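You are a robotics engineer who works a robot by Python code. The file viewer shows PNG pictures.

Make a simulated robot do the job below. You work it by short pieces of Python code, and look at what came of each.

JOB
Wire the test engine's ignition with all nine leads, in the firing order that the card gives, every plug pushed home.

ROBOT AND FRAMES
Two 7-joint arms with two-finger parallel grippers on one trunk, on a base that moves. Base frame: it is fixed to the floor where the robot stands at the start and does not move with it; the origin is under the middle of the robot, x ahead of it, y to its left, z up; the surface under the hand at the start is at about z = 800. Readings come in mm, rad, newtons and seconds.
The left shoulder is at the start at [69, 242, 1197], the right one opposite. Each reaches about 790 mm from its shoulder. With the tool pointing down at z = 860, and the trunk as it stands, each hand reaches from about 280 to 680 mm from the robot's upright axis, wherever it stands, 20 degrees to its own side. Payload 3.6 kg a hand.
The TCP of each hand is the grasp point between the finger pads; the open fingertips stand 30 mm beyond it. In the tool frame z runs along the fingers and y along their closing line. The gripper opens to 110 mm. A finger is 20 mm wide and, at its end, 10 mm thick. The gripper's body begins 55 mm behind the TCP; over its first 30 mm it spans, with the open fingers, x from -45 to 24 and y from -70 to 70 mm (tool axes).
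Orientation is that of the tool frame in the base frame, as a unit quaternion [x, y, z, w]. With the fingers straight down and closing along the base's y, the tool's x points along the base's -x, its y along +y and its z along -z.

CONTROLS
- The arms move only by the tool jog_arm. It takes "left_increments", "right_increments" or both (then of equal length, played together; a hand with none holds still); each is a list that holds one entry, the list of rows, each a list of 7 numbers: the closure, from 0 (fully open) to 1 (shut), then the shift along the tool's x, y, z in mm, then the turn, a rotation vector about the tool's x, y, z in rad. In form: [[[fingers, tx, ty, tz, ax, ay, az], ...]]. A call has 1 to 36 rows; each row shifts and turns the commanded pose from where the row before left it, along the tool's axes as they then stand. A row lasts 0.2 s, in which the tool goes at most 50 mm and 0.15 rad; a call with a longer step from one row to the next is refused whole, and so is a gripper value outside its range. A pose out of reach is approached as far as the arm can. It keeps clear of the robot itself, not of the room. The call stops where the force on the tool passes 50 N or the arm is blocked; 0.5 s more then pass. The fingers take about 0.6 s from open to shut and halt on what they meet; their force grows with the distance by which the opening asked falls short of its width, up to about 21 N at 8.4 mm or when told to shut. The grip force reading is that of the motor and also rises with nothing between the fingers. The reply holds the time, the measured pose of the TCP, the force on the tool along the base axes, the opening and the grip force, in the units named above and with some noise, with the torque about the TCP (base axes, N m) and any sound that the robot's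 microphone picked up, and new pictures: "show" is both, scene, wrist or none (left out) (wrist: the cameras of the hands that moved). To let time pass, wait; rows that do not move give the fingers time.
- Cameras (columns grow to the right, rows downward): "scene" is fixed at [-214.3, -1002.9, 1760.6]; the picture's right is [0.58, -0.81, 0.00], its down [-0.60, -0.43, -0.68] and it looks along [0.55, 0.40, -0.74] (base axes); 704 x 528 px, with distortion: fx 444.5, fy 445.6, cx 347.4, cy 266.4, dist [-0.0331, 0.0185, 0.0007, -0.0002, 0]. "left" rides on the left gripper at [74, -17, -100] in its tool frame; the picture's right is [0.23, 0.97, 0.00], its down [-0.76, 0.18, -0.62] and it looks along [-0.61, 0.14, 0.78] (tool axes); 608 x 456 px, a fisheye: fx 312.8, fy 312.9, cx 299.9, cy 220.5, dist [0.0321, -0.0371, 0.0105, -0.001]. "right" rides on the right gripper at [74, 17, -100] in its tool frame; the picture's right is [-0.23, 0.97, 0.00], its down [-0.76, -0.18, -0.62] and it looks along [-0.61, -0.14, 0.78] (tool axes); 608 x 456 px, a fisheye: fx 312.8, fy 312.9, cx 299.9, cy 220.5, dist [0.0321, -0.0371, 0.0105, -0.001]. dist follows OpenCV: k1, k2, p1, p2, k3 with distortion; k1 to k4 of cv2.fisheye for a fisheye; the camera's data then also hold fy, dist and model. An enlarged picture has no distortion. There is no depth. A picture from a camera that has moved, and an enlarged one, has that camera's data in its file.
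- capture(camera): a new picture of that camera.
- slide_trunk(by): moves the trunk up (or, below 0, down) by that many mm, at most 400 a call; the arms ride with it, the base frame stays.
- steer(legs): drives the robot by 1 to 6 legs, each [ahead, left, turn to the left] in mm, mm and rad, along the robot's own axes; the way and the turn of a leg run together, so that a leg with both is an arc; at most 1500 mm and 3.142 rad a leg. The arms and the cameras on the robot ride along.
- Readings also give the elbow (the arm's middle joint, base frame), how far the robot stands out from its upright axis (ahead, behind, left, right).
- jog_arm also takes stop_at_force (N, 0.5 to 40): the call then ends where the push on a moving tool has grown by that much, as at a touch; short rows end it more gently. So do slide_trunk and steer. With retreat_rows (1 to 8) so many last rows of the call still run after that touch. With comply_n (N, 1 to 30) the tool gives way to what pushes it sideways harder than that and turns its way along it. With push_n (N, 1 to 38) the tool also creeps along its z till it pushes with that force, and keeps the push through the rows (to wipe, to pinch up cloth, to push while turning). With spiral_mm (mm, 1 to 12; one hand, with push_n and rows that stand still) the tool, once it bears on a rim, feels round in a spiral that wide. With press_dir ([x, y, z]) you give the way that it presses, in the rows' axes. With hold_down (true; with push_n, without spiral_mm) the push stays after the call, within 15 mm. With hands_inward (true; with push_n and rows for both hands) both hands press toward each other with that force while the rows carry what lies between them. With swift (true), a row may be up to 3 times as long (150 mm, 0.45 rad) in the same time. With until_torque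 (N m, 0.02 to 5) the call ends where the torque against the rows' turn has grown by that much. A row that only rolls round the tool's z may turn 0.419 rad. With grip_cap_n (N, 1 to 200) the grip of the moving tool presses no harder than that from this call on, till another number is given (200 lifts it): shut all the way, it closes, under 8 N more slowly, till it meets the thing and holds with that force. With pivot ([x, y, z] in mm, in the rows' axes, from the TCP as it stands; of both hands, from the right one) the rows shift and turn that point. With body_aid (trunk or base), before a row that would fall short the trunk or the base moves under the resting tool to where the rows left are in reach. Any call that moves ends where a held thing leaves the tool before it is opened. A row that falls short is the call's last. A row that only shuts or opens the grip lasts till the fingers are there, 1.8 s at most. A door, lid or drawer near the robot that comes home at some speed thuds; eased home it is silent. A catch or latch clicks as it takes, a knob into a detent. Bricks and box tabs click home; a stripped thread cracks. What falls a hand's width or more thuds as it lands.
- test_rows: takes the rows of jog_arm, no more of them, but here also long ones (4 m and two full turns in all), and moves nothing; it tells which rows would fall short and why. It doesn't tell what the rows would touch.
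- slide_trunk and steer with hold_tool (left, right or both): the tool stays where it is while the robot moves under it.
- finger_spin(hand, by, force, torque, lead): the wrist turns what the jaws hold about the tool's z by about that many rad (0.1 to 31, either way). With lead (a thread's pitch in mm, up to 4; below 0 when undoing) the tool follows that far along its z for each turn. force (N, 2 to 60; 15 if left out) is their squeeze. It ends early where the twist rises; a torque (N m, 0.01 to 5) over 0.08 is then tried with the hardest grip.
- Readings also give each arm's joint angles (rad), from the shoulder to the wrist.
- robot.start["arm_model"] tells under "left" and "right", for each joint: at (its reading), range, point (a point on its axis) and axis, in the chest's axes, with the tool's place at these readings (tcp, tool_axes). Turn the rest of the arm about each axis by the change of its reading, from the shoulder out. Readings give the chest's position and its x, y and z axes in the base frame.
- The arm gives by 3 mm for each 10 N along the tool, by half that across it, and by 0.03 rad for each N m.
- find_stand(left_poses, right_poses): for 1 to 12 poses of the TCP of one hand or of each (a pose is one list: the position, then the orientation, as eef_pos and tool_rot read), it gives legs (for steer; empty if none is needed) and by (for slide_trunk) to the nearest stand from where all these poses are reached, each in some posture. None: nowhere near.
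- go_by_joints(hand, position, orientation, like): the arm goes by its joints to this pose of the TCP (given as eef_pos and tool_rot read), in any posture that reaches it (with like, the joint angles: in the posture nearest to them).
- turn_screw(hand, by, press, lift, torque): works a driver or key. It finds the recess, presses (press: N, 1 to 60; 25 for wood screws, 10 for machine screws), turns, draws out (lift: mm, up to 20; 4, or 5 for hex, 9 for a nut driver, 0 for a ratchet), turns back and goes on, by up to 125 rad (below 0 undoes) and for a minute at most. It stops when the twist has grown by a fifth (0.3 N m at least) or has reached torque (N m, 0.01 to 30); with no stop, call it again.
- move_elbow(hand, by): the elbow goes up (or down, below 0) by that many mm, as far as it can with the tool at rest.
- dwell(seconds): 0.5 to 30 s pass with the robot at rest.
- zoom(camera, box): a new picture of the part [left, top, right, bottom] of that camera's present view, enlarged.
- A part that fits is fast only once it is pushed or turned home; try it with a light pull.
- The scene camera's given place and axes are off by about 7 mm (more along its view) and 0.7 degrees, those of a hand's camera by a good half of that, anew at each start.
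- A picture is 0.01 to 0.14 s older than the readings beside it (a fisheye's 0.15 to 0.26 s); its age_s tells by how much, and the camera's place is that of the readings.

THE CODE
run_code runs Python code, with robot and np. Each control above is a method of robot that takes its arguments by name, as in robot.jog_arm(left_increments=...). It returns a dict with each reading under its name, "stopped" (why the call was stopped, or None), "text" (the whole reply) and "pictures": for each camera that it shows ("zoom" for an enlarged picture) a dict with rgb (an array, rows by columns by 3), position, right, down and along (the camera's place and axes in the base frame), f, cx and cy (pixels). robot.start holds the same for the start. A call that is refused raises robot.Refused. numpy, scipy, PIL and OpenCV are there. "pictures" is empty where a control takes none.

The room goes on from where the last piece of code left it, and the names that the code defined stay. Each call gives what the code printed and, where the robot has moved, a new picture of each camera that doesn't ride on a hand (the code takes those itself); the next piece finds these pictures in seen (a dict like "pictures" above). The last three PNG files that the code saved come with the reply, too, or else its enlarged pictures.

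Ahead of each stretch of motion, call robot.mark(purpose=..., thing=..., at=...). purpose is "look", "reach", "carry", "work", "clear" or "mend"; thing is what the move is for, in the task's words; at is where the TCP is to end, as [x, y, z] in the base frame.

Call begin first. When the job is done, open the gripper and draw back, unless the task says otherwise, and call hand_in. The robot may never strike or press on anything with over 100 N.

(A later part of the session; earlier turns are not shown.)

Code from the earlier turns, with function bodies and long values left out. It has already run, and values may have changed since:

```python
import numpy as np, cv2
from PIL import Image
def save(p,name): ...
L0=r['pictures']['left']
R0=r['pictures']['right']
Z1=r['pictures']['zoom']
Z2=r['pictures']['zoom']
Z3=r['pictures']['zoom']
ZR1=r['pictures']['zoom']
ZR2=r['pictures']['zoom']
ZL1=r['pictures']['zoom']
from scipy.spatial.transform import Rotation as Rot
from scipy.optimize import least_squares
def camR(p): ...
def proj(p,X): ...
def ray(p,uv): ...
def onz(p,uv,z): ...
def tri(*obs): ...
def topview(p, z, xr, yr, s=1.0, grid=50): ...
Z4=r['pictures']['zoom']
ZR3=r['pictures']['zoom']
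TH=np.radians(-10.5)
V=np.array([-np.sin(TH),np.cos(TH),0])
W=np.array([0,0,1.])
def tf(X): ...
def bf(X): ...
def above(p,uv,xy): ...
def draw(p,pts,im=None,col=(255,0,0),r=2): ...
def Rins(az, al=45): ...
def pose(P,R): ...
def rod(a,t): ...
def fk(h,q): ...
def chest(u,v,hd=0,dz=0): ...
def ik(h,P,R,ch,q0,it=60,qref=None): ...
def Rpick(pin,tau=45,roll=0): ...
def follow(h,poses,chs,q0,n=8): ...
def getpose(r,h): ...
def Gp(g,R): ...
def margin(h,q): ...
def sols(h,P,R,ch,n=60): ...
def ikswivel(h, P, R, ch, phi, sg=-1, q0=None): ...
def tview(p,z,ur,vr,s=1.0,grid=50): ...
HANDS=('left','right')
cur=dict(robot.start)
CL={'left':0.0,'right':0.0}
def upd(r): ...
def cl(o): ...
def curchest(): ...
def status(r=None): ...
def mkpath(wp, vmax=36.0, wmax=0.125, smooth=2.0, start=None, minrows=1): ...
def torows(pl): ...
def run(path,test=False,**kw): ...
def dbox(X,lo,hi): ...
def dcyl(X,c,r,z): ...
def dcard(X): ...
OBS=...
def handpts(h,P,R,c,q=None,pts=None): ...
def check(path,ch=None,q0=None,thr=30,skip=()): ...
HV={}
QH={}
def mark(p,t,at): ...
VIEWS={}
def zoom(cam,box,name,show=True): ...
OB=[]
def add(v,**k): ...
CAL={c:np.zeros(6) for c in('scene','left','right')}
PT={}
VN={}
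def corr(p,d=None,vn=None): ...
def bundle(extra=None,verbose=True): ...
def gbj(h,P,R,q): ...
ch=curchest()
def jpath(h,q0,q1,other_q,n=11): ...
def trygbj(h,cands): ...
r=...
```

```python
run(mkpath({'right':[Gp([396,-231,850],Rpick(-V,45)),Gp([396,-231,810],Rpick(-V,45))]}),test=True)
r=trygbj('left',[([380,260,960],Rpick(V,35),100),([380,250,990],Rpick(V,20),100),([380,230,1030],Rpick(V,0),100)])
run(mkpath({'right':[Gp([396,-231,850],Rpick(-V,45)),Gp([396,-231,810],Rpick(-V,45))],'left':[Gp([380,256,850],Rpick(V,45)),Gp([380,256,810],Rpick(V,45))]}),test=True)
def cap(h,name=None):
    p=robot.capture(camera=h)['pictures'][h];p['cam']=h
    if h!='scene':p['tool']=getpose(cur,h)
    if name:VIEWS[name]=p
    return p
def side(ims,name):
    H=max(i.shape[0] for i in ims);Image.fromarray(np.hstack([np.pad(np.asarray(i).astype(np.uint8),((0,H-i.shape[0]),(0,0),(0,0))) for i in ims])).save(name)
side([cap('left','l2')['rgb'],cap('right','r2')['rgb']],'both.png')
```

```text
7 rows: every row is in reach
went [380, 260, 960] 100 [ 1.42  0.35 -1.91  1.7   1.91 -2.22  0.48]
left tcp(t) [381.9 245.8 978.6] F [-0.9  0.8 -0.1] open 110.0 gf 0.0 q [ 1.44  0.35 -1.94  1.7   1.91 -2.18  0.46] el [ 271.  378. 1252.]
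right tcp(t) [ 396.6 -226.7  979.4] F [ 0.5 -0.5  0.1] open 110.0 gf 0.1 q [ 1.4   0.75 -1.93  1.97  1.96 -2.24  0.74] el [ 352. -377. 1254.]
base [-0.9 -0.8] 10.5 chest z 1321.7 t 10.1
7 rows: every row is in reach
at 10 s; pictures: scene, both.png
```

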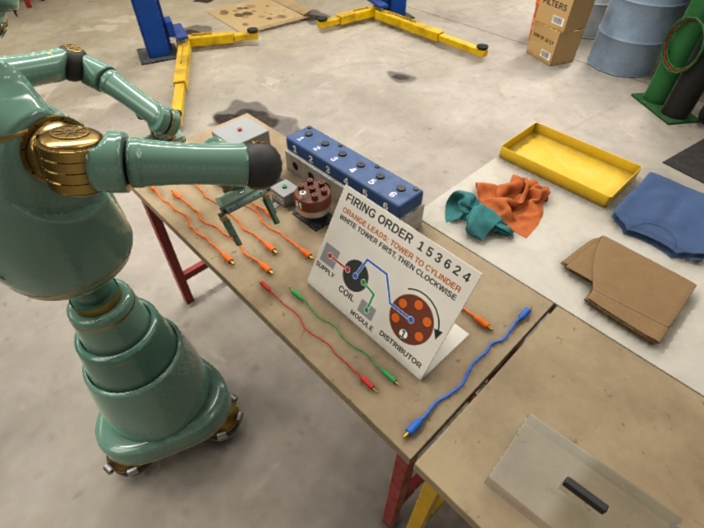

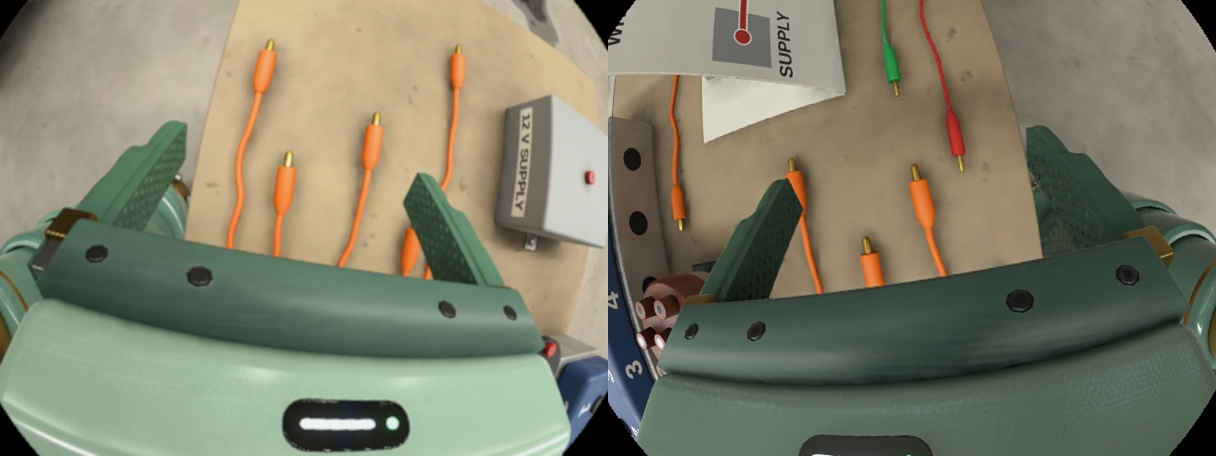

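```python
a=zoom('left',[235,105,395,235],'b1',False);b=zoom('right',[240,115,380,265],'b2',False)
side([a['rgb'],b['rgb']],'b12.png')
a=zoom('left',[490,90,608,260],'b3',False);b=zoom('right',[10,180,130,360],'b4',False)
side([a['rgb'],b['rgb']],'b34.png')
a=zoom('left',[130,105,230,205],'b5',False);b=zoom('left',[380,155,480,255],'b6',False);c=zoom('right',[130,160,230,260],'b7',False);d=zoom('right',[395,110,495,210],'b8',False)
Image.fromarray(np.vstack([np.hstack([a['rgb'],b['rgb']]),np.hstack([c['rgb'],d['rgb']])]).astype(np.uint8)).save('b58.png')
```

```text
at 10 s; pictures: b12.png, b34.png, b58.png
```

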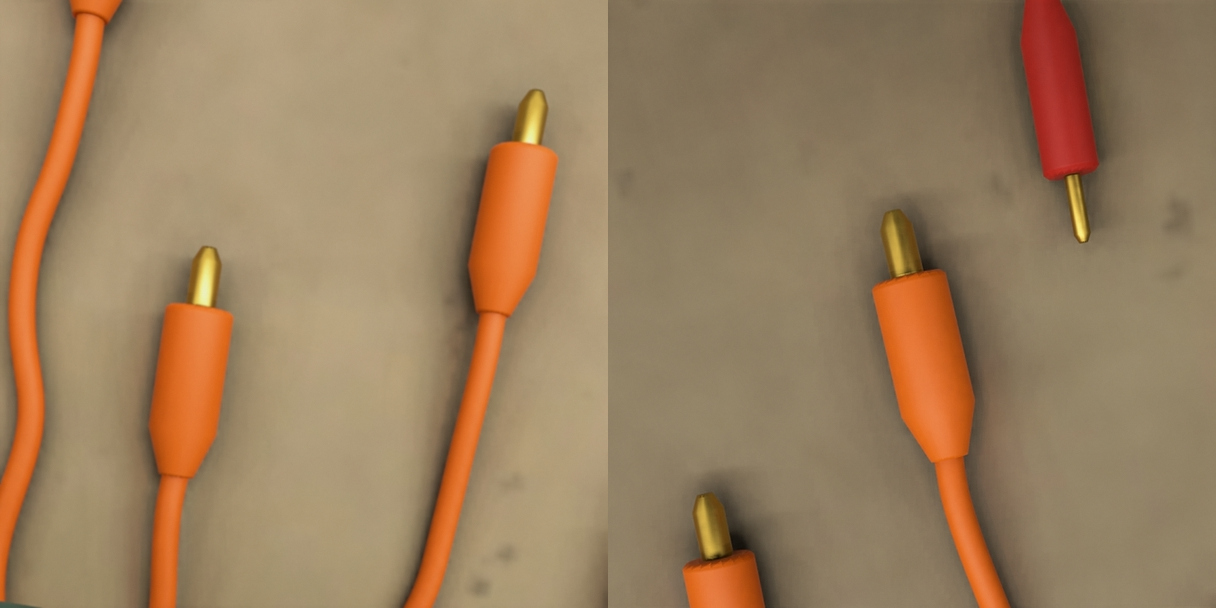

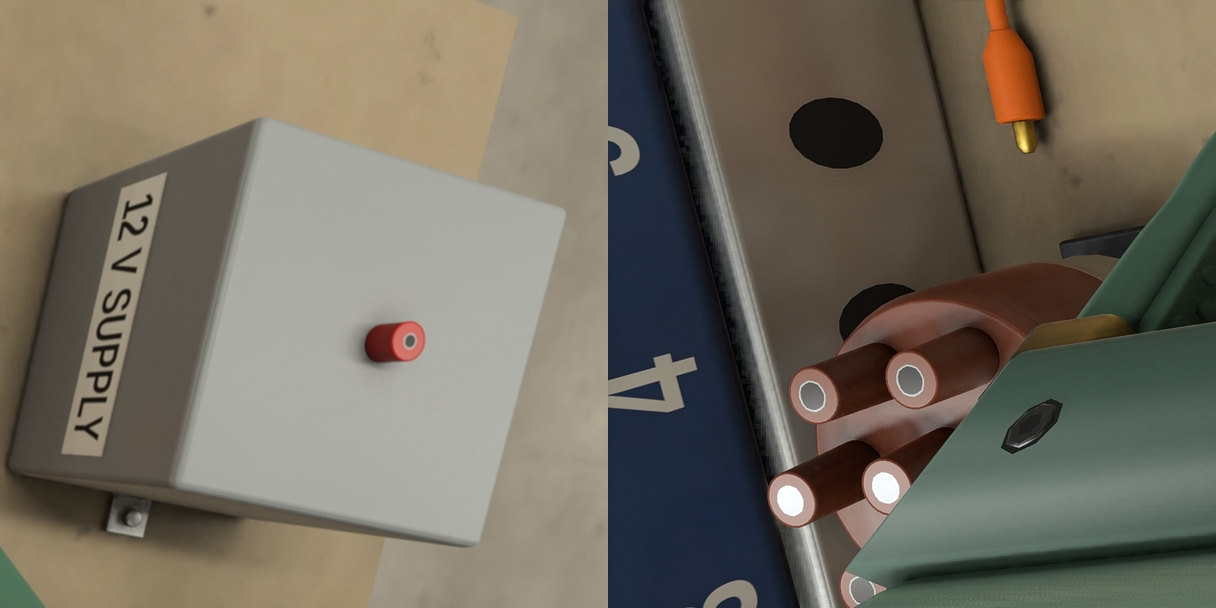

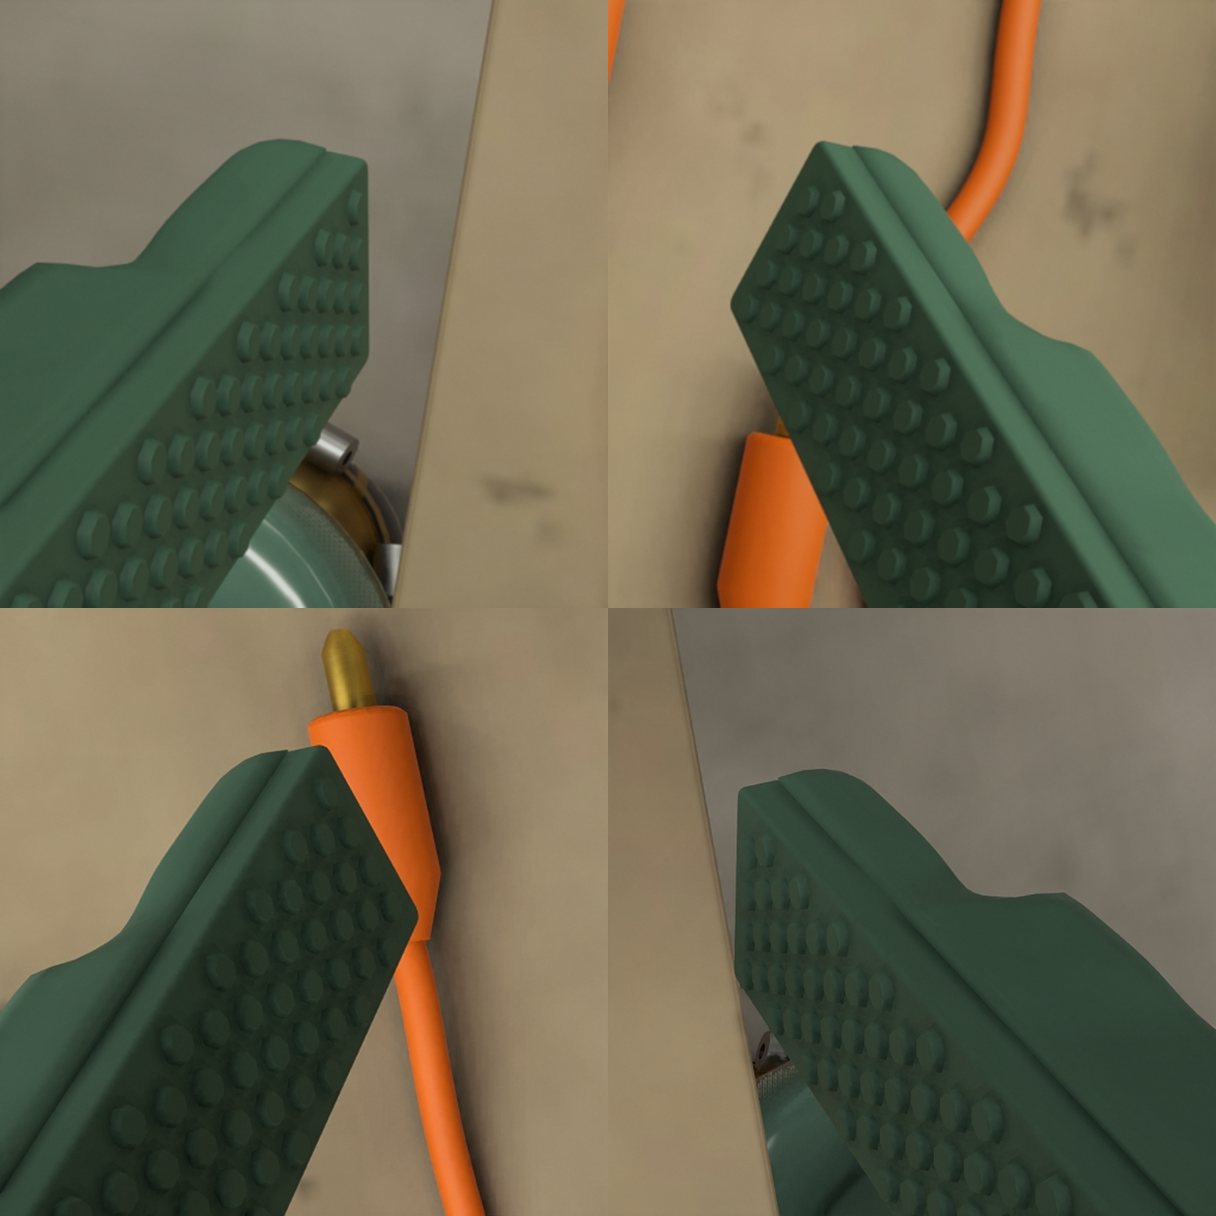

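```python
np.set_printoptions(precision=3)
for h,lst in [('left',[(L0,getpose(robot.start,'left')),(VIEWS['a1'],VIEWS['a1']['tool']),(VIEWS['b1'],VIEWS['b1']['tool'])]),('right',[(R0,getpose(robot.start,'right')),(VIEWS['a3'],VIEWS['a3']['tool']),(VIEWS['b2'],VIEWS['b2']['tool'])])]:
    for p,(P,R) in lst: print(h,R.T@(p['position']-P),(camR(p)@R).ravel())
print(VIEWS['l2']['position'],VIEWS['b1']['position'],VIEWS['b5']['position'])
FT={'b5':[((10,-55,30),(368,158)),((-10,-55,30),(369,358))],'b6':[((10,55,30),(213,138)),((-10,55,30),(120,305))],'b7':[((10,-55,30),(326,135)),((-10,-55,30),(420,308))],'b8':[((10,55,30),(130,181)),((-10,55,30),(126,372))]}
for v,l in FT.items():
    p=VIEWS[v];P,R=p['tool']
    for X,uv in l: print(v,X,proj(p,P+R@np.array(X))[0],uv,p['f'])
```

```text
left [ 75.234 -17.15  -98.2  ] [ 0.226  0.974 -0.002 -0.761  0.175 -0.625 -0.608  0.143  0.781]
left [ 74.731 -15.951 -99.451] [ 0.226  0.974 -0.001 -0.762  0.176 -0.623 -0.607  0.141  0.782]
left [ 74.406 -20.169 -99.039] [ 0.228  0.974 -0.002 -0.761  0.177 -0.624 -0.607  0.144  0.782]
right [ 73.599  17.201 -99.488] [-0.227  0.974 -0.004 -0.761 -0.18  -0.624 -0.608 -0.138  0.782]
right [ 72.799  17.8   -99.71 ] [-0.227  0.974 -0.002 -0.76  -0.179 -0.625 -0.609 -0.14   0.781]
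right [ 73.117  18.203 -99.55 ] [-0.229  0.973 -0.001 -0.76  -0.179 -0.625 -0.609 -0.142  0.781]
[ 402.   180.2 1102.5] [ 402.   180.2 1102.5] [ 402.   180.2 1102.5]
b5 (10, -55, 30) [404.881 244.663] (368, 158) 1505.4
b5 (-10, -55, 30) [403.182 435.138] (369, 358) 1505.4
b6 (10, 55, 30) [193.793 205.418] (213, 138) 1548.2
b6 (-10, 55, 30) [105.837 364.032] (120, 305) 1548.2
b7 (10, -55, 30) [363.863 152.346] (326, 135) 1599.2
b7 (-10, -55, 30) [454.572 318.166] (420, 308) 1599.2
b8 (10, 55, 30) [ 84.543 212.378] (130, 181) 1392.9
b8 (-10, 55, 30) [ 84.815 391.037] (126, 372) 1392.9
at 10 s; pictures: none, as the robot has not moved
```

```python
MS={h:[] for h in HANDS}
def sample():
    for h in HANDS:
        rr=robot.capture(camera=h);p=rr['pictures'][h];P,R=getpose(cur,h);MS[h].append((R.T@(p['position']-P),camR(p)@R))
        print(h,p['position'],p['along'],P,MS[h][-1][0])
    return rr
for i in range(2):
    r=upd(robot.dwell(seconds=0.5));rr=sample()
print(rr.keys());print(r['text'])
```

```text
left [ 402.1  180.1 1102.6] [ 0.127 -0.077 -0.989] [420.6 172.  978.7] [ 74.347 -20.089 -99.136]
right [ 330.3 -294.4 1103.1] [ 0.149  0.023 -0.989] [ 348.7 -295.1  979.5] [ 73.05   18.152 -99.751]
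left [ 402.2  180.1 1102.7] [ 0.127 -0.077 -0.989] [420.7 171.9 978.8] [ 74.428 -20.108 -99.08 ]
right [ 330.4 -294.5 1103.1] [ 0.149  0.023 -0.989] [ 348.8 -295.2  979.5] [ 73.05   18.152 -99.751]
dict_keys(['stopped', 'text', 'taken', 'pictures'])
clock: 11.1
left_eef_pos: [420.7, 171.9, 978.8]
left_tool_rot: [0.735, 0.609, 0.229, -0.192]
left_wrist_force: [-0.2, -0.4, -0.1]
left_mean force: [0.03, 0.17, 0.47]
left_moment: [0.04, -0.02, -0.01]
left_opening: 110.0
left_finger_force: 0.0
left_joint angles: [1.442, 0.346, -1.943, 1.696, 1.909, -2.182, 0.463]
left_elbow: [335.7, 322.3, 1252.5]
right_eef_pos: [348.8, -295.2, 979.5]
right_tool_rot: [-0.609, 0.734, -0.192, -0.231]
right_wrist_force: [0.6, 0.0, 0.0]
right_mean force: [-0.24, -0.22, 0.18]
right_moment: [0.01, -0.01, 0.0]
right_opening: 110.0
right_finger_force: 0.1
right_joint angles: [1.403, 0.752, -1.93, 1.97, 1.963, -2.239, 0.745]
right_elbow: [277.9, -435.0, 1256.1]
trunk travel left (down, up): [-433.0, 330.0]
robot x, y, heading: [-1.0, -0.6, -0.0]
stands out: [490.0, 270.0, 390.0, 505.0]
chest position: [20.2, -0.4, 1321.6]
chest axes: [[0.9985, 0.0, -0.0547], [0.0, 1.0, 0.0001], [0.0547, -0.0001, 0.9985]]
at 11 s; pictures: scene
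```

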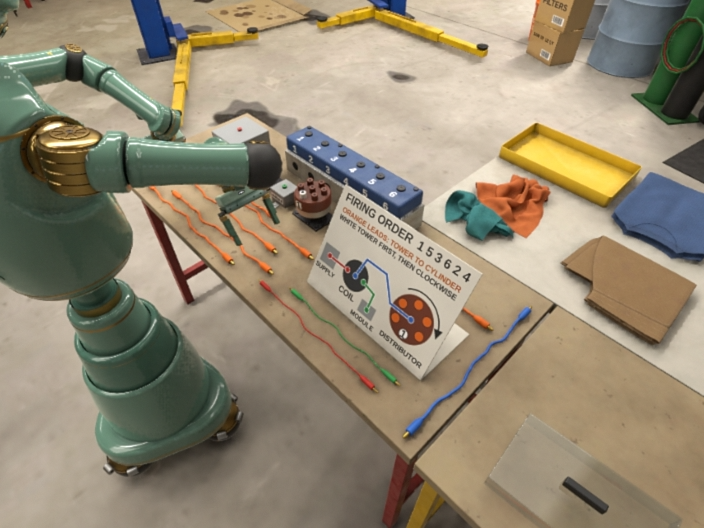

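```python
np.set_printoptions(precision=2)
MNT={}
for h,s in(('left',1),('right',-1)):
    al=np.array([-0.6078,0.141*s,0.7815]);al/=np.linalg.norm(al);rt=np.array([0.227*s,0.974,-0.002]);rt-=al*(al@rt);rt/=np.linalg.norm(rt)
    MNT[h]=(np.array([74,-17.2*s,-99.6]),np.array([rt,np.cross(al,rt),al]))
def toolof(p):
    c,M=MNT[p['cam']];R=camR(p).T@M;return np.asarray(p['position'])-R@c,R
def fingers(g,C):
    r=[]
    for v,l in FT.items():
        p=VIEWS[v];P,R=toolof(p);q=corr(p,C[1 if p['cam']=='left' else 2])
        r.append(((proj(q,[P+R@np.array(X) for X,_ in l])-np.array([uv for _,uv in l]))/4.0).ravel())
    return np.concatenate(r)
add('b3',sup=(409,341));add('b4',t5=(204,396),t6=(302,380),t4=(182,500),tc=(278,487))
add('b1',o2L=(207,247),o3L=(536,90));add('b2',o2R=(284,210),o3R=(98,493),redL=(475,241))
add('ZR2',o2R=(198,294),o3R=(286,382),redL=(221,214),o5R=(438,498));add('ZR1',o5R=(291,117));add('ZL1',o5R=(180,154));add('a3',o5R=(441,35),o6L=(195,231));add('b4',o6L=(420,152))
add('Z2',o2R=(492,465),o3R=(506,392),o5R=(508,273),o2L=(123,165),o3L=(165,106))
OB[:]=[o for o in OB if not(o[0]=='a2' and o[1] in('cbR',))]
PT.pop('sup')
bundle(fingers)
print({v:VN[v][:3] for v in VN})
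def onzt(p,uv,z):return tf(onz(corr(p),uv,z))
for n,uv in [('tip',(207,246)),('shL',(167,303)),('shR',(233,312)),('cL',(150,425)),('cR',(217,434)),('eL',(160,473)),('eR',(194,478)),('pinL',(189,300)),('pinR',(216,303)),('cabL',(155,540)),('cabR',(181,540))]:print(n,onzt(VIEWS['b1'],uv,809.5))
for n,uv in [('tip',(475,242)),('shL',(436,177)),('shR',(491,168)),('cL',(413,45)),('cR',(468,35)),('pinL',(460,190)),('pinR',(476,187))]:print(n,onzt(VIEWS['b2'],uv,807))
```

```text
scene [ 1.8   1.59 -3.56] [-0.02  0.06  0.12] sd [3.09 3.17 4.1 ] [0.13 0.14 0.12]
left [-1.88  4.89  6.21] [-0.15 -0.13  0.17] sd [0.45 0.41 0.47] [0.13 0.13 0.12]
right [ 0.4   1.58 10.25] [-0.22 -0.11  0.16] sd [0.3  0.35 0.44] [0.09 0.07 0.09]
c1 [832.5  71.2 939.4] [3.2 2.1 2. ]; c2 [832.8 -14.6 939.4] [3.1 1.8 2. ]; c3 [ 833.2 -100.4  939.4] [3.  1.5 2. ]; c4 [ 833.4 -186.1  939.4] [2.8 1.4 2. ]; c5 [ 833.7 -272.   939.4] [2.8 1.3 2. ]; c6 [ 834.  -357.9  939.4] [2.7 1.3 2. ]; cbL [615.9 179.2 797.8] [2.3 1.7 2.3]; cbR [612.4  69.5 801.2] [4.  1.2 5.6]; cc [659.7 124.5 930.6] [2.  1.2 1.5]; cg [660.1  92.6 917.9] [1.9 1.1 1.4]; cr [659.7 157.1 917.9] [2.  1.3 1.4]; mod [649.9 -11.5 853.2] [1.8 0.8 1.5]; o2L [382.  292.7 806.4] [0.6 0.7 1.8]; o2R [ 405.2 -263.9  806.8] [0.6 0.5 1.8]; o3L [460.9 352.3 804.4] [1.1 1.1 2.2]; o3R [ 463.  -206.   806.1] [0.9 0.5 2.1]; o5R [557.3 -86.2 804.5] [1.4 0.7 1.7]; o6L [ 698.  -252.2  813.3] [6.8 1.7 6.1]; redL [ 362.7 -248.6  799.1] [0.5 0.5 3.4]; screw [599.6 -11.9 800.3] [1.6 0.9 1.7]; sup [719.3 345.3 887.8] [1.7 1.1 1.3]; t2 [ 641.8 -113.8  915.4] [1.5 0.6 1.2]; t3 [ 680.1 -113.3  915.4] [1.6 0.7 1.2]; t4 [ 699.2 -146.7  915.5] [1.7 0.6 1.2]; t5 [ 680.4 -179.9  915.4] [1.5 0.6 1.2]; t6 [ 642.  -180.1  915.4] [1.4 0.5 1.2]; tc [ 660.8 -146.9  915.4] [1.5 0.6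 1.2]; white [ 623.1 -146.8  915.5] [1.4 0.6 1.2]; 
resid a3 c6 [2.27 0.59]
resid a3 o6L [-0.15 -5.72]
{'ZR1': array([ 0.12,  0.12, -0.03]), 'ZL1': array([-0.08,  0.05, -0.05]), 'ZR3': array([-0.04,  0.05,  0.04]), 'a1': array([ 0.02, -0.05,  0.  ]), 'a3': array([ 0.01, -0.11, -0.04]), 'b3': array([ 0.01, -0.02, -0.02]), 'b4': array([-0.01,  0.02,  0.09]), 'b1': array([ 0.21, -0.08, -0.06]), 'b2': array([-0.12,  0.11,  0.09]), 'ZR2': array([-0.08, -0.  , -0.13])}
tip [381.2  292.21 809.5 ]
shL [373.85 275.96 809.5 ]
shR [390.92 277.14 809.5 ]
cL [375.32 244.56 809.5 ]
cR [392.77 245.54 809.5 ]
eL [380.13 232.88 809.5 ]
eR [389.02 233.22 809.5 ]
pinL [379.23 277.84 809.5 ]
pinR [386.18 278.51 809.5 ]
cabL [382.06 215.55 809.5 ]
cabR [388.71 216.74 809.5 ]
tip [ 362.71 -247.94  807.  ]
shL [ 368.79 -264.39  807.  ]
shR [ 356.18 -263.82  807.  ]
cL [ 368.55 -294.98  807.  ]
cR [ 355.96 -294.45  807.  ]
pinL [ 363.95 -260.34  807.  ]
pinR [ 360.27 -260.27  807.  ]
at 11 s; pictures: none, as the robot has not moved
```

```python
from scipy.ndimage import map_coordinates
BIG=dict(R=9.0,L1=32.,L2=44.,r2=4.6,rp=3.5,Lp=15.5);SMALL=dict(R=6.5,L1=30.,L2=42.,r2=3.2,rp=2.,Lp=16.)
def colorness(p,col):
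    I=cv2.GaussianBlur(np.asarray(p['rgb']).astype(np.float32),(0,0),0.8);r,g,b=I[...,0],I[...,1],I[...,2];s=r+g+b+20
    return {'orange':(r-g)/s,'red':(r-g)/s,'green':(g-r)/s,'blue':(b-r)/s}[col]
def frame(a):
    a=a/np.linalg.norm(a);e=np.cross(a,[0.3,0.5,0.81]);e/=np.linalg.norm(e);return a,e,np.cross(a,e)
_ang=np.linspace(0,2*np.pi,48,endpoint=False)
def rings(S,a,prof):
    a,e1,e2=frame(a);c=np.outer(np.cos(_ang),e1)+np.outer(np.sin(_ang),e2)
    return np.vstack([S+a*s+c*r for s,r in prof])
def bodyprof(D):return[(0,D['R']-0.9),(-0.9,D['R']),(-D['L1'],D['R']),(-D['L2'],D['r2'])]
def pinprof(D):return[(0,D['rp']),(D['Lp']-D['rp']*1.2,D['rp']),(D['Lp'],D['rp']*0.45)]
def hull(q,X):return cv2.convexHull(proj(q,X).astype(np.float32))[:,0,:].astype(float)
def fingerhulls(p,o):
    P,R=toolof(p);q=corr(p);H=[]
    for sg in(1,-1):
        X=np.array([(x,sg*y,z) for x in(-11,11) for y in(o/2-0.7,o/2+12) for z in(31,-55)],float);H.append(hull(q,X@R.T+P))
    X=np.array([(x,y,z) for x in(-45,25) for y in(-70,70) for z in(-54,-60)],float)
    return H
def inside(H,pt,m=0):return cv2.pointPolygonTest(H.astype(np.float32).reshape(-1,1,2),(float(pt[0]),float(pt[1])),True)>-m
def edgepts(p,S,a,D,col,rng_mm,C):
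    q=corr(p);H=hull(q,rings(S,a,bodyprof(D)));ppm=p['f']/((S-q['position'])@q['along'])
    Hp=hull(q,rings(S,a,pinprof(D)));Hc=hull(q,rings(S,a,[(-D['L2']+1,D['r2']+1),(-D['L2']-15,D['r2']+3)]))
    FH=fingerhulls(p,p['open']) if p['cam']!='scene' and 'open' in p else []
    Hc2=np.vstack([H,H[:1]]);seg=np.linalg.norm(np.diff(Hc2,axis=0),axis=1);cs=np.r_[0,np.cumsum(seg)];cen=H.mean(0);out=[]
    for t in np.linspace(0,cs[-1],140,endpoint=False):
        i=np.searchsorted(cs,t,'right')-1;d=(Hc2[i+1]-Hc2[i])/seg[i];pt=Hc2[i]+d*(t-cs[i]);n=np.array([d[1],-d[0]]);n*=np.sign(n@(pt-cen))
        if inside(Hp,pt,0.8*ppm) or inside(Hc,pt) or any(inside(F,pt,0.3*ppm) for F in FH):continue
        k=np.arange(-rng_mm*ppm-3,rng_mm*ppm+3,0.5);xy=pt+np.outer(k,n)
        if xy.min()<1 or xy[:,0].max()>C.shape[1]-2 or xy[:,1].max()>C.shape[0]-2:continue
        v=map_coordinates(C,[xy[:,1],xy[:,0]],order=1);g=v[:-8]-v[8:];j=int(np.argmax(g))
        if g[j]<0.06:continue
        lo,hi=max(0,j-4),min(len(g),j+5);w=np.maximum(g[lo:hi]-0.6*g[j],0);jj=(np.arange(lo,hi)*w).sum()/w.sum()
        out.append((pt+n*(k[0]+0.5*(jj+4)),n))
    return out
def fitplug(views,S,a,D,col='orange',prior=None,ranges=(6,3,1.5,1),freedims=(),show=None):
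    S=np.array(S,float);a=np.array(a,float);a/=np.linalg.norm(a);Cs=[colorness(p,col) for p in views];D=dict(D);qs=[corr(p) for p in views]
    for rg in ranges:
        E=[edgepts(p,S,a,D,col,rg,C) for p,C in zip(views,Cs)];a0,e1,e2=frame(a);S0_=S.copy();D0=dict(D)
        def un(x):
            aa=a0+e1*x[3]/30+e2*x[4]/30;DD=dict(D0)
            for i,k in enumerate(freedims):DD[k]+=x[5+i]
            return S0_+x[:3],aa/np.linalg.norm(aa),DD
        def f(x):
            s,aa,DD=un(x);r=[]
            for q,e in zip(qs,E):
                if not e:continue
                uv=proj(q,rings(s,aa,bodyprof(DD)));N=np.array([n for _,n in e]);Pp=np.array([pt for pt,_ in e])
                r.append(((N@uv.T).max(1)-(N*Pp).sum(1))/2.0)
            r.append(x*0.02)
            if prior:r.append(np.ravel(prior(s,aa,DD)))
            return np.concatenate(r)
        o=least_squares(f,np.zeros(5+len(freedims)),loss='cauchy',f_scale=max(0.7,rg*0.8),x_scale=1.0,diff_step=None,max_nfev=30);S,a,D=un(o.x)
    n=sum(len(e) for e in E);rms=2*np.median(np.abs(o.fun[:n])) if n else -1
    ims=[]
    for p,q,e in zip(views,qs,E):
        im=np.asarray(p['rgb']).astype(np.uint8).copy()
        for prof in(bodyprof(D),pinprof(D)):cv2.polylines(im,[np.round(hull(q,rings(S,a,prof))*8).astype(np.int32)],True,(0,255,255),1,cv2.LINE_AA,3)
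        for pt,_ in e:cv2.circle(im,(int(pt[0]*8),int(pt[1]*8)),8,(255,255,255),-1,cv2.LINE_AA,3)
        ims.append(im)
    return dict(S=S,a=a,D=D,n=n,rms=round(float(rms),2),ims=ims)
ZT=798.
def ontable(sz=1.0):return lambda s,a,D:[(s[2]-ZT-D['R'])/sz,a[2]/0.01]
for v in('b1','b2'):VIEWS[v]['open']=110
fl=fitplug([VIEWS['b1']],bf([382,277,807]),V,BIG,prior=ontable(0.1),freedims=('R','L1','L2'))
fr=fitplug([VIEWS['b2'],VIEWS['ZR2']],bf([405,-248,807]),-V,BIG,prior=ontable(5),freedims=('R','L1','L2'))
for f in(fl,fr):print(tf(f['S']),tf(f['a']),f['D'],f['n'],f['rms'])
side(fl['ims']+fr['ims'][:1],'fit.png')
```

```text
[382.49 276.63 806.81] [-0.04  1.   -0.  ] {'R': np.float64(8.806233379297973), 'L1': np.float64(32.02433621918766), 'L2': np.float64(43.60913978409224), 'r2': 4.6, 'rp': 3.5, 'Lp': 15.5} 116 0.09
[ 404.23 -248.12  807.2 ] [ 0.04 -1.    0.  ] {'R': np.float64(8.879946162710054), 'L1': np.float64(32.32281871563914), 'L2': np.float64(43.14796138403192), 'r2': 4.6, 'rp': 3.5, 'Lp': 15.5} 227 0.14
at 11 s; pictures: fit.png
```

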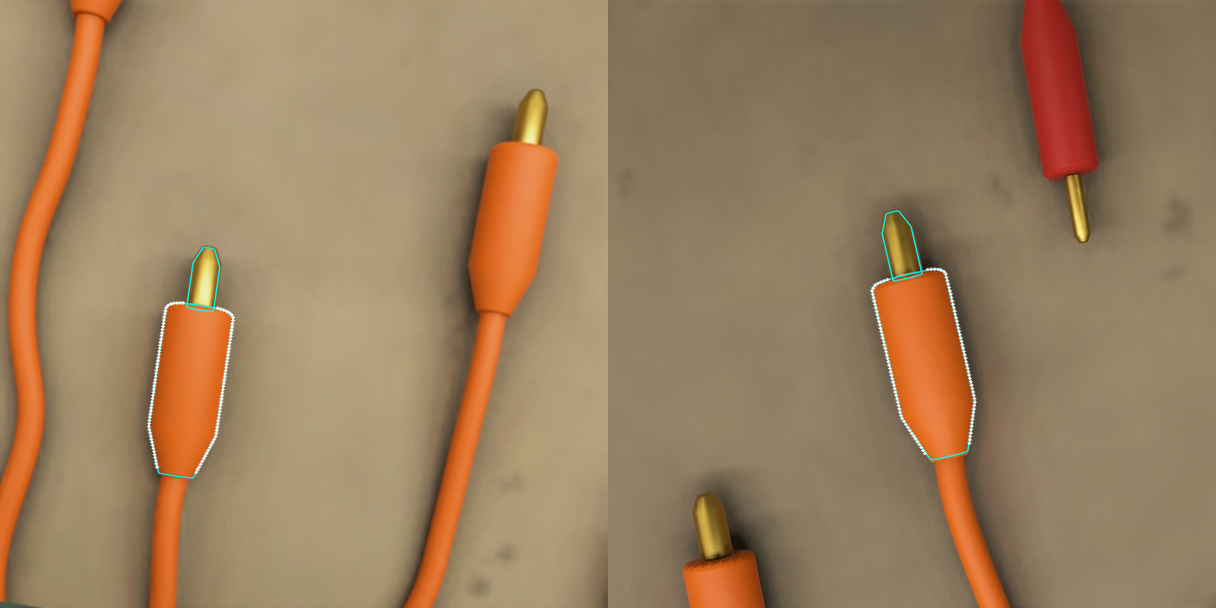

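```python
BIG.update(R=8.9,L1=32.2,L2=43.5,Lp=15.8)
TP={}
def sync():
    for h in HANDS:
        p=cap(h);TP[h]=toolof(p)
def st0():return {h:(*TP[h],CL[h]) for h in HANDS}
def plan(wp,**k):
    sync();return mkpath(wp,start=st0(),**k)
def grippose(S,a,D,tau=45,s0=-21,clear=1.0,up=0,zt=None):
    a=np.array([a[0],a[1],0]);a/=np.linalg.norm(a);R=Rpick(a,tau);c=S+a*s0;c[2]=(ZT if zt is None else zt)+clear+up
    return c-R@np.array([-10,0,30.]),R
PL={'left':fl,'right':fr}
wp={h:[(*grippose(PL[h]['S'],PL[h]['a'],BIG,up=60),cl(44)),(*grippose(PL[h]['S'],PL[h]['a'],BIG,up=25),cl(40))] for h in HANDS}
pa=plan(wp,vmax=[32,22]);check(pa)
mark('reach','orange lead',wp['right'][-1][0]);r=run(pa);status(r)
def zoomat(h,X,mm,name,show=False,lim=None):
    p=cap(h);q=corr(p);uv=proj(q,X)[0];d=np.linalg.norm(np.asarray(X)-q['position']);w=max(52,p['f']*mm/d/2)
    Hh,Ww=p['rgb'].shape[:2];b=[max(0,uv[0]-w),max(0,uv[1]-w),min(Ww,uv[0]+w),min(Hh,uv[1]+w)]
    z=zoom(h,b,name,show)
    if h!='scene':z['open']=cur[h+'_opening']
    return z
for h,v0 in(('left','b1'),('right','b2')):
    z=zoomat(h,PL[h]['S']-14*PL[h]['a'],85,'c'+h)
    f=fitplug([z,VIEWS[v0]],PL[h]['S'],PL[h]['a'],BIG,prior=ontable(5),freedims=('R',));print(tf(f['S']),tf(f['a']),f['D'],f['n'],f['rms'])
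    PL[h]=f=fitplug([z],PL[h]['S'],PL[h]['a'],BIG,prior=ontable(5));print(tf(f['S']),tf(f['a']),f['n'],f['rms'])
    P,R=toolof(z);print(h,'cam-tool minus aim',tf(P-wp[h][-1][0]),'reading minus aim',tf(cur[h+'_eef_pos']-wp[h][-1][0]),np.degrees(Rot.from_matrix(R@wp[h][-1][1].T).as_rotvec()))
side([PL[h]['ims'][0] for h in HANDS],'fit.png')
```

```text
check 7 {'hands': (70.2, 6), ('left', 'finger', 'table'): (24.0, 7), ('right', 'finger', 'table'): (24.0, 7)}
left tcp(t) [385.4 241.5 852.8] F [0.2 0.2 0.2] open 40.0 gf 0.1 q [ 1.14  0.09 -2.04  1.15  1.66 -2.07  0.35] el [ 263.  299. 1163.]
right tcp(t) [ 402.7 -212.8  851.6] F [ 0.6  0.4 -0.2] open 39.8 gf 0.1 q [ 1.11  0.46 -1.98  1.48  1.71 -2.14  0.62] el [ 347. -297. 1167.]
base [-0.9 -0.8] 10.5 chest z 1321.6 t 13.1
[382.68 276.75 805.12] [-0.04  1.   -0.  ] {'R': np.float64(8.935984267697293), 'L1': 32.2, 'L2': 43.5, 'r2': 4.6, 'rp': 3.5, 'Lp': 15.8} 230 0.14
[382.66 276.68 805.39] [-0.04  1.   -0.  ] 114 0.1
left cam-tool minus aim [-0.62  0.74 -0.2 ] reading minus aim [ 1.44 -0.04  0.52] [0.33 0.16 0.05]
[ 404.32 -248.16  806.93] [ 0.04 -1.   -0.  ] {'R': np.float64(8.929019513741313), 'L1': 32.2, 'L2': 43.5, 'r2': 4.6, 'rp': 3.5, 'Lp': 15.8} 231 0.34
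[ 404.34 -248.31  806.56] [ 0.04 -1.   -0.  ] 116 0.18
right cam-tool minus aim [-0.22  1.11 -1.62] reading minus aim [-0.01  0.23 -0.68] [-0.23  0.28  0.15]
at 13 s; pictures: scene, fit.png
```

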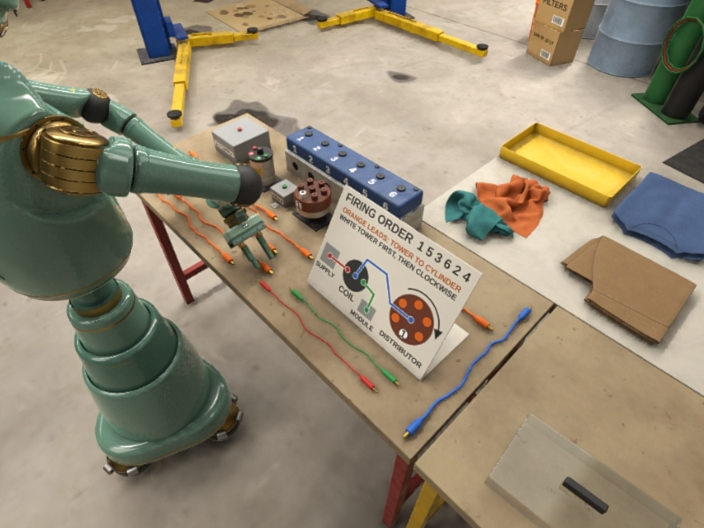

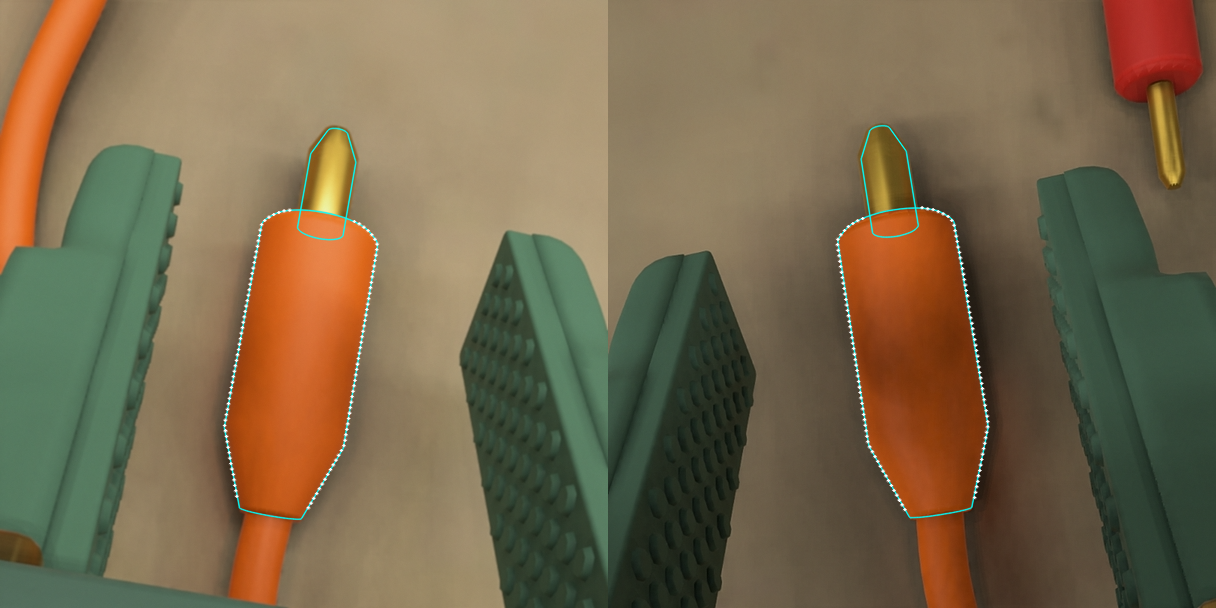

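```python
FT2={'cleft':[((10,-20,30),(181.5,155)),((10,20,30),(508,229)),((-10,20,30),(458,357))],'cright':[((10,19.9,30),(428,179)),((10,-19.9,30),(102,249)),((-10,-19.9,30),(150,374))]}
for h,vs in(('left',['b5','b6','cleft']),('right',['b7','b8','cright'])):
    def f(x,pr=False):
        r=[]
        for v in vs:
            l={**FT,**FT2}[v];p=VIEWS[v];P,R=toolof(p);d=CAL[h].copy();d[:3]=x[:3];q=corr(p,d)
            X=np.array([X for X,_ in l],float);X[:,1]+=np.sign(X[:,1])*x[3];X[:,0]*=x[4]/10
            r.append((proj(q,X@R.T+P)-np.array([uv for _,uv in l])).ravel())
        return np.concatenate(r)
    x0=np.r_[CAL[h][:3],0,10];o=least_squares(f,x0);print(h,x0,f(x0).round(0),'\n  ',o.x,o.fun.round(0))
```

```text
left [-1.88  4.89  6.21  0.   10.  ] [ 1. -2.  1.  4. -1. -1. -1.  3.  5.  1. -3. -2. -2.  2.] 
   [-1.9   5.28  4.72  0.69  9.86] [-0. -1. -0.  1. -1.  0.  1. -0.  1.  1. -0. -1.  2.  0.]
right [ 0.4   1.58 10.25  0.   10.  ] [-0. -4.  4.  2. -0. -2. -1.  1. -6. -0.  6. -3.  5.  1.] 
   [0.47 1.95 7.98 1.02 9.89] [-1. -1.  1.  0.  0.  0. -0. -1. -0.  1.  1.  0. -1.  1.]
at 13 s; pictures: none, as the robot has not moved
```

```python
FT={v:[((X[0]*0.987,X[1]+0.85*np.sign(X[1]),X[2]),uv) for X,uv in l] for v,l in {**FT,**FT2}.items()}
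OB[:]=[o for o in OB if o[1]!='o6L']
def fingers(g,C):
    r=[]
    for v,l in FT.items():
        p=VIEWS[v];P,R=toolof(p);q=corr(p,C[1 if p['cam']=='left' else 2])
        r.append(((proj(q,[P+R@np.array(X) for X,_ in l])-np.array([uv for _,uv in l]))/2.0).ravel())
    return np.concatenate(r)
bundle(fingers)
for h in HANDS:
    PL[h]=f=fitplug([VIEWS['c'+h]],PL[h]['S'],PL[h]['a'],BIG,prior=ontable(5));print(tf(f['S']),tf(f['a']),f['n'],f['rms'])
```

```text
scene [4.3  0.42 1.08] [-0.05  0.25  0.12] sd [3.11 3.11 3.97] [0.13 0.14 0.11]
left [-1.75  5.44  4.26] [-0.17 -0.08  0.18] sd [0.36 0.33 0.24] [0.12 0.12 0.08]
right [0.37 1.81 8.38] [-0.19 -0.15  0.15] sd [0.2  0.24 0.23] [0.09 0.06 0.07]
c1 [826.2  66.4 944.7] [2.7 1.6 1.5]; c2 [826.7 -18.7 944.7] [2.6 1.3 1.5]; c3 [ 827.1 -103.7  944.7] [2.4 1.  1.5]; c4 [ 827.5 -188.7  944.7] [2.3 0.9 1.5]; c5 [ 827.9 -273.7  944.7] [2.2 0.8 1.5]; c6 [ 828.3 -358.8  944.7] [2.2 1.  1.5]; cbL [613.1 177.4 802. ] [2.1 1.6 2.2]; cbR [606.4  67.4 810.6] [3.5 1.1 4.9]; cc [657.3 123.3 933.5] [1.9 1.1 1.4]; cg [657.7  91.5 920.9] [1.8 1.  1.3]; cr [657.3 155.8 920.9] [1.9 1.2 1.3]; mod [647.7 -12.2 856.4] [1.7 0.8 1.4]; o2L [381.2 291.9 809.5] [0.6 0.7 1.7]; o2R [ 404.5 -263.6  809.5] [0.5 0.4 1.7]; o3L [459.2 350.6 809. ] [1. 1. 2.]; o3R [ 462.2 -205.8  808.9] [0.9 0.4 2. ]; o5R [555.7 -86.5 807.6] [1.3 0.6 1.7]; redL [ 362.3 -248.   806. ] [0.5 0.4 2.7]; screw [597.4 -12.6 803.8] [1.5 0.9 1.7]; sup [716.8 344.3 890.7] [1.6 0.9 1.2]; t2 [ 639.8 -114.1  918.2] [1.4 0.6 1.1]; t3 [ 678.  -113.7  918.2] [1.6 0.6 1.1]; t4 [ 696.9 -147.   918.2] [1.6 0.5 1.1]; t5 [ 678.2 -180.   918.2] [1.5 0.5 1.1]; t6 [ 640.  -180.2  918.2] [1.3 0.5 1.1]; tc [ 658.7 -147.2  918.2] [1.4 0.5 1.1]; white [ 621.2 -147.   918.2] [1.3 0.5 1.1]; 
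[382.47 275.97 807.22] [-0.04  1.   -0.  ] 114 0.18
[ 404.11 -247.75  808.39] [ 0.04 -1.   -0.  ] 116 0.24
at 13 s; pictures: none, as the robot has not moved
```

```python
wp={h:[(*grippose(PL[h]['S'],PL[h]['a'],BIG,zt=PL[h]['S'][2]-BIG['R'],clear=0.8),cl(30))] for h in HANDS}
pa=plan(wp,vmax=8,smooth=1)
mark('reach','orange lead',wp['right'][-1][0]);r=run(pa,stop_at_force=4);status(r)
sync()
for h in HANDS:print(h,tf(TP[h][0]-wp[h][0][0]),tf(TP[h][0]+TP[h][1]@np.array([-10,0,30])))
def grip(n=1,**k):
    kw={h+'_increments':[[[float(c),0,0,0,0,0,0]]*n] for h,c in k.items()}
    r=upd(robot.jog_arm(**kw))
    for h,c in k.items():CL[h]=float(c)
    return r
if not r['stopped']:
    r=grip(left=1,right=1);status(r)
def inhand(h,D=BIG,col='orange',guess=None,name=None):
    p=cap(h);P,R=toolof(p);s,a=guess or GH[h]
    z=zoomat(h,P+R@(s-8*a),75,name or 'ih'+h)
    f=fitplug([z],P+R@s,R@a,D,col,prior=lambda S,A,DD:[(R.T@(S-P)-s)@np.array([0.707,0,-0.707])/6,(R.T@(A))[1]/0.1,(R.T@A-a)[0]/0.1],ranges=(4,2,1,1))
    s2,a2=R.T@(f['S']-P),R.T@f['a'];GH[h]=(s2,a2)
    print(h,'in hand: shoulder',s2,'angle',round(np.degrees(np.arctan2(a2[0],a2[2])),1),round(np.degrees(np.arcsin(a2[1])),1),'tip',s2+a2*D['Lp'],f['n'],f['rms']);return f
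GH={}
sync()
for h in HANDS:
    P,R=TP[h];GH[h]=(R.T@(PL[h]['S']-P),R.T@PL[h]['a']);print(GH[h])
side([inhand(h)['ims'][0] for h in HANDS],'fit.png')
```

```text
left tcp(t) [386.3 239.4 829.8] F [0.8 0.4 0.3] open 31.0 gf 0.1 q [ 1.08  0.06 -2.03  1.04  1.57 -1.99  0.27] el [ 254.  283. 1148.]
right tcp(t) [ 405.3 -215.1  830.3] F [ 0.4 -0.6 -0.5] open 30.7 gf 0.1 q [ 1.06  0.44 -1.97  1.4   1.63 -2.07  0.56] el [ 343. -293. 1154.]
base [-0.9 -0.8] 10.5 chest z 1321.6 t 14.6
left [ 0.12 -1.53  0.56] [383.55 253.35 799.63]
right [ 1.76 -1.95  2.42] [ 405.14 -228.7   802.7 ]
left tcp(t) [385.9 239.6 829.6] F [ 0.2 -0.9  1.1] open 16.3 gf 21.2 q [ 1.08  0.06 -2.03  1.04  1.57 -1.99  0.27] el [ 254.  283. 1148.]
right tcp(t) [ 403.7 -214.4  831. ] F [-0.3  0.1  0.5] open 16.4 gf 20.7 q [ 1.06  0.44 -1.97  1.4   1.63 -2.07  0.56] el [ 341. -290. 1153.]
base [-0.9 -0.8] 10.5 chest z 1321.6 t 15.2
(array([11.36,  0.26, 40.34]), array([ 0.71, -0.  ,  0.7 ]))
(array([ 9.1 ,  0.86, 38.87]), array([0.71, 0.  , 0.71]))
left in hand: shoulder [11.54 -0.37 38.94] angle 44.5 0.0 tip [22.62 -0.36 50.21] 32 0.15
right in hand: shoulder [10.15 -0.05 38.37] angle 46.4 -0.3 tip [21.58 -0.13 49.27] 28 0.21
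at 15 s; pictures: scene, fit.png
```

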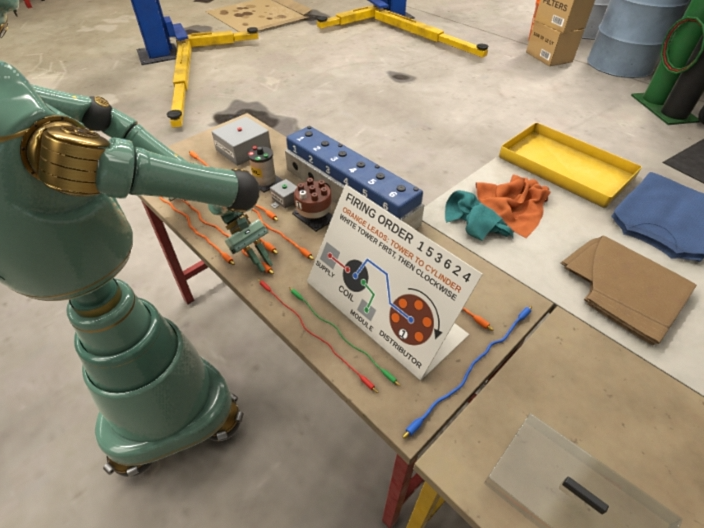

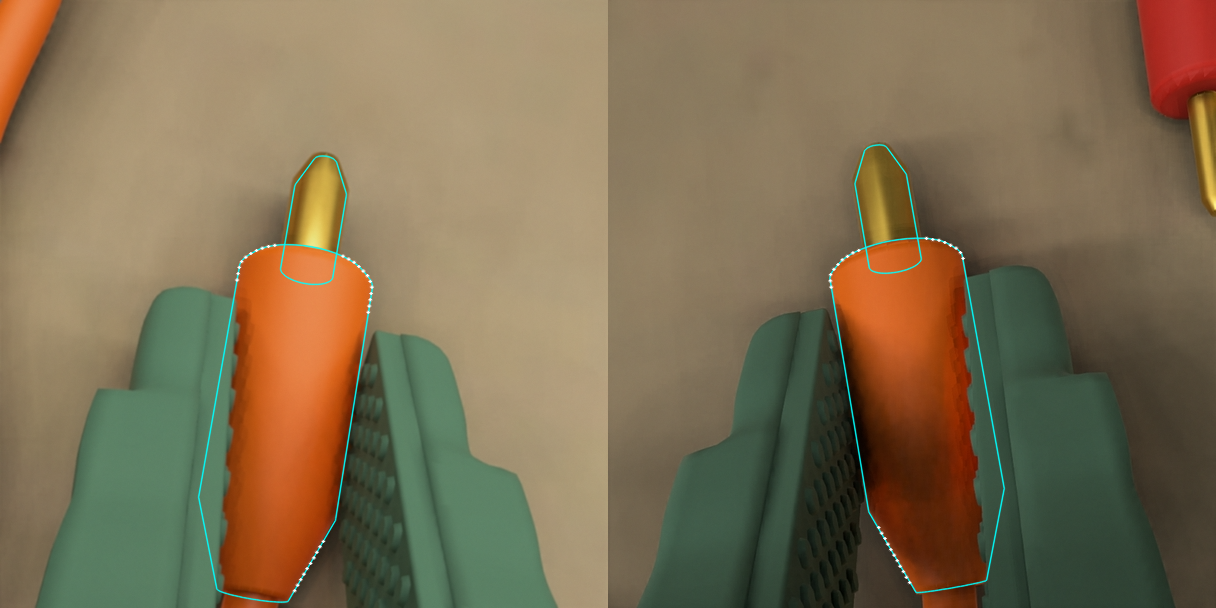

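```python
z=zoom('scene',[20,190,260,440],'body',False);q=corr(z)
im=np.asarray(z['rgb']).astype(np.uint8).copy()
for u in (0,50,100,150,200):
    uv=proj(q,bf([[u,0,zz] for zz in range(300,1250,50)]));cv2.polylines(im,[uv.astype(np.int32)],False,(255,255,0),1);cv2.putText(im,str(u),tuple(uv[0].astype(int)),0,0.4,(255,0,0),1)
for zz in range(400,1200,100):
    uv=proj(q,bf([[u,0,zz] for u in (0,200)]));cv2.polylines(im,[uv.astype(np.int32)],False,(255,255,0),1);cv2.putText(im,str(zz),tuple(uv[1].astype(int)),0,0.4,(255,0,0),1)
Image.fromarray(im).resize((im.shape[1]*3//2,im.shape[0]*3//2)).save('body.png')
```

```text
at 15 s; pictures: body.png
```

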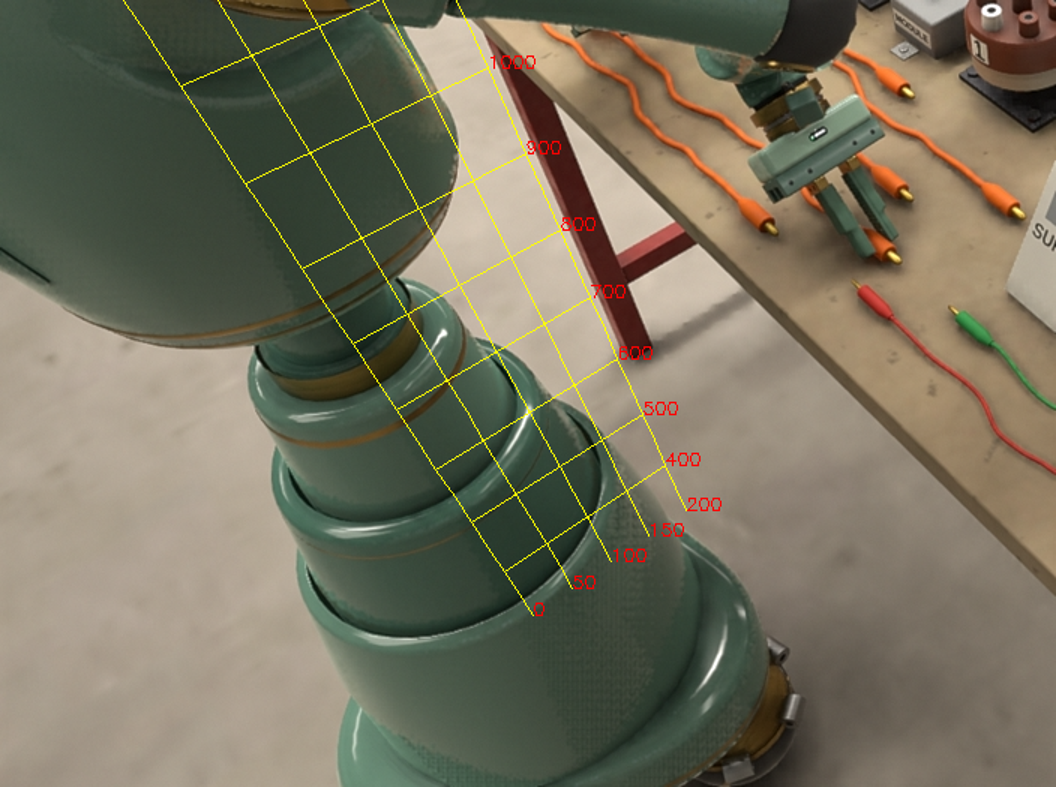

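```python
def basepose():
    x,y,hd=cur['robot x, y, heading'];return np.array([x,y,0.]),hd
def Rhold(h,az):
    # tool orientation that stands the held plug upright, hand coming from azimuth az
    R=Rins(az);a=R@GH[h][1];ax=np.cross(a,-W);n=np.linalg.norm(ax)
    return (rod(ax/n,np.arcsin(n)) if n>1e-6 else np.eye(3))@R
def plugpose(h,Sx,az):
    R=Rhold(h,az);return np.asarray(Sx,float)-R@GH[h][0],R
def relbase(P,R,stand):
    # pose that, after driving to stand, will be (P,R)
    b,hd=basepose();Q=rod(W,hd-(TH+np.radians(stand[2])));return b+Q@(P-bf([stand[0],stand[1],0])),Q@R
def drive(*stands,**k):
    b,hd=basepose();legs=[]
    for stand in stands:
        t=bf([stand[0],stand[1],0]);h2=TH+np.radians(stand[2]);dth=h2-hd;d=rod(W,-(hd+dth/2))@(t-b)
        if abs(dth)>1e-4:d=d*(dth/2)/np.sin(dth/2)
        legs.append([float(d[0]),float(d[1]),float(dth)]);b,hd=t,h2
    return upd(robot.steer(legs=legs,**k))
STAND=(175,-165,0)
sync()
carry={'left':relbase(*plugpose('left',bf([575,-50,1110]),45),STAND),'right':relbase(*plugpose('right',bf([610,-290,1140]),-40),STAND)}
wp={}
for h,sg in(('left',1),('right',-1)):
    P,R=TP[h]
    mid=Gp([430,10+sg*200,1000],Rpick(V*sg,0))
    wp[h]=[(P+40*W-4*sg*V,R),mid,carry[h]]
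pa=plan(wp,vmax=[25,38,38]);check(pa)
print([round(np.linalg.norm((a[0]+a[1]@(GH['left'][0]-44*GH['left'][1]))-(b[0]+b[1]@(GH['right'][0]-44*GH['right'][1])))) for a,b in zip(pa['left'],pa['right'])])
run(pa,test=True)
```

```text
check 20 {('left', 'finger', 'table'): (-0.6, 0), ('right', 'finger', 'table'): (1.1, 0), 'hands': (66.1, 2)}
[436, 434, 431, 423, 412, 400, 389, 379, 369, 358, 344, 330, 316, 303, 291, 280, 270, 260, 252, 246, 244]
20 rows: every row is in reach
at 15 s; pictures: scene
```

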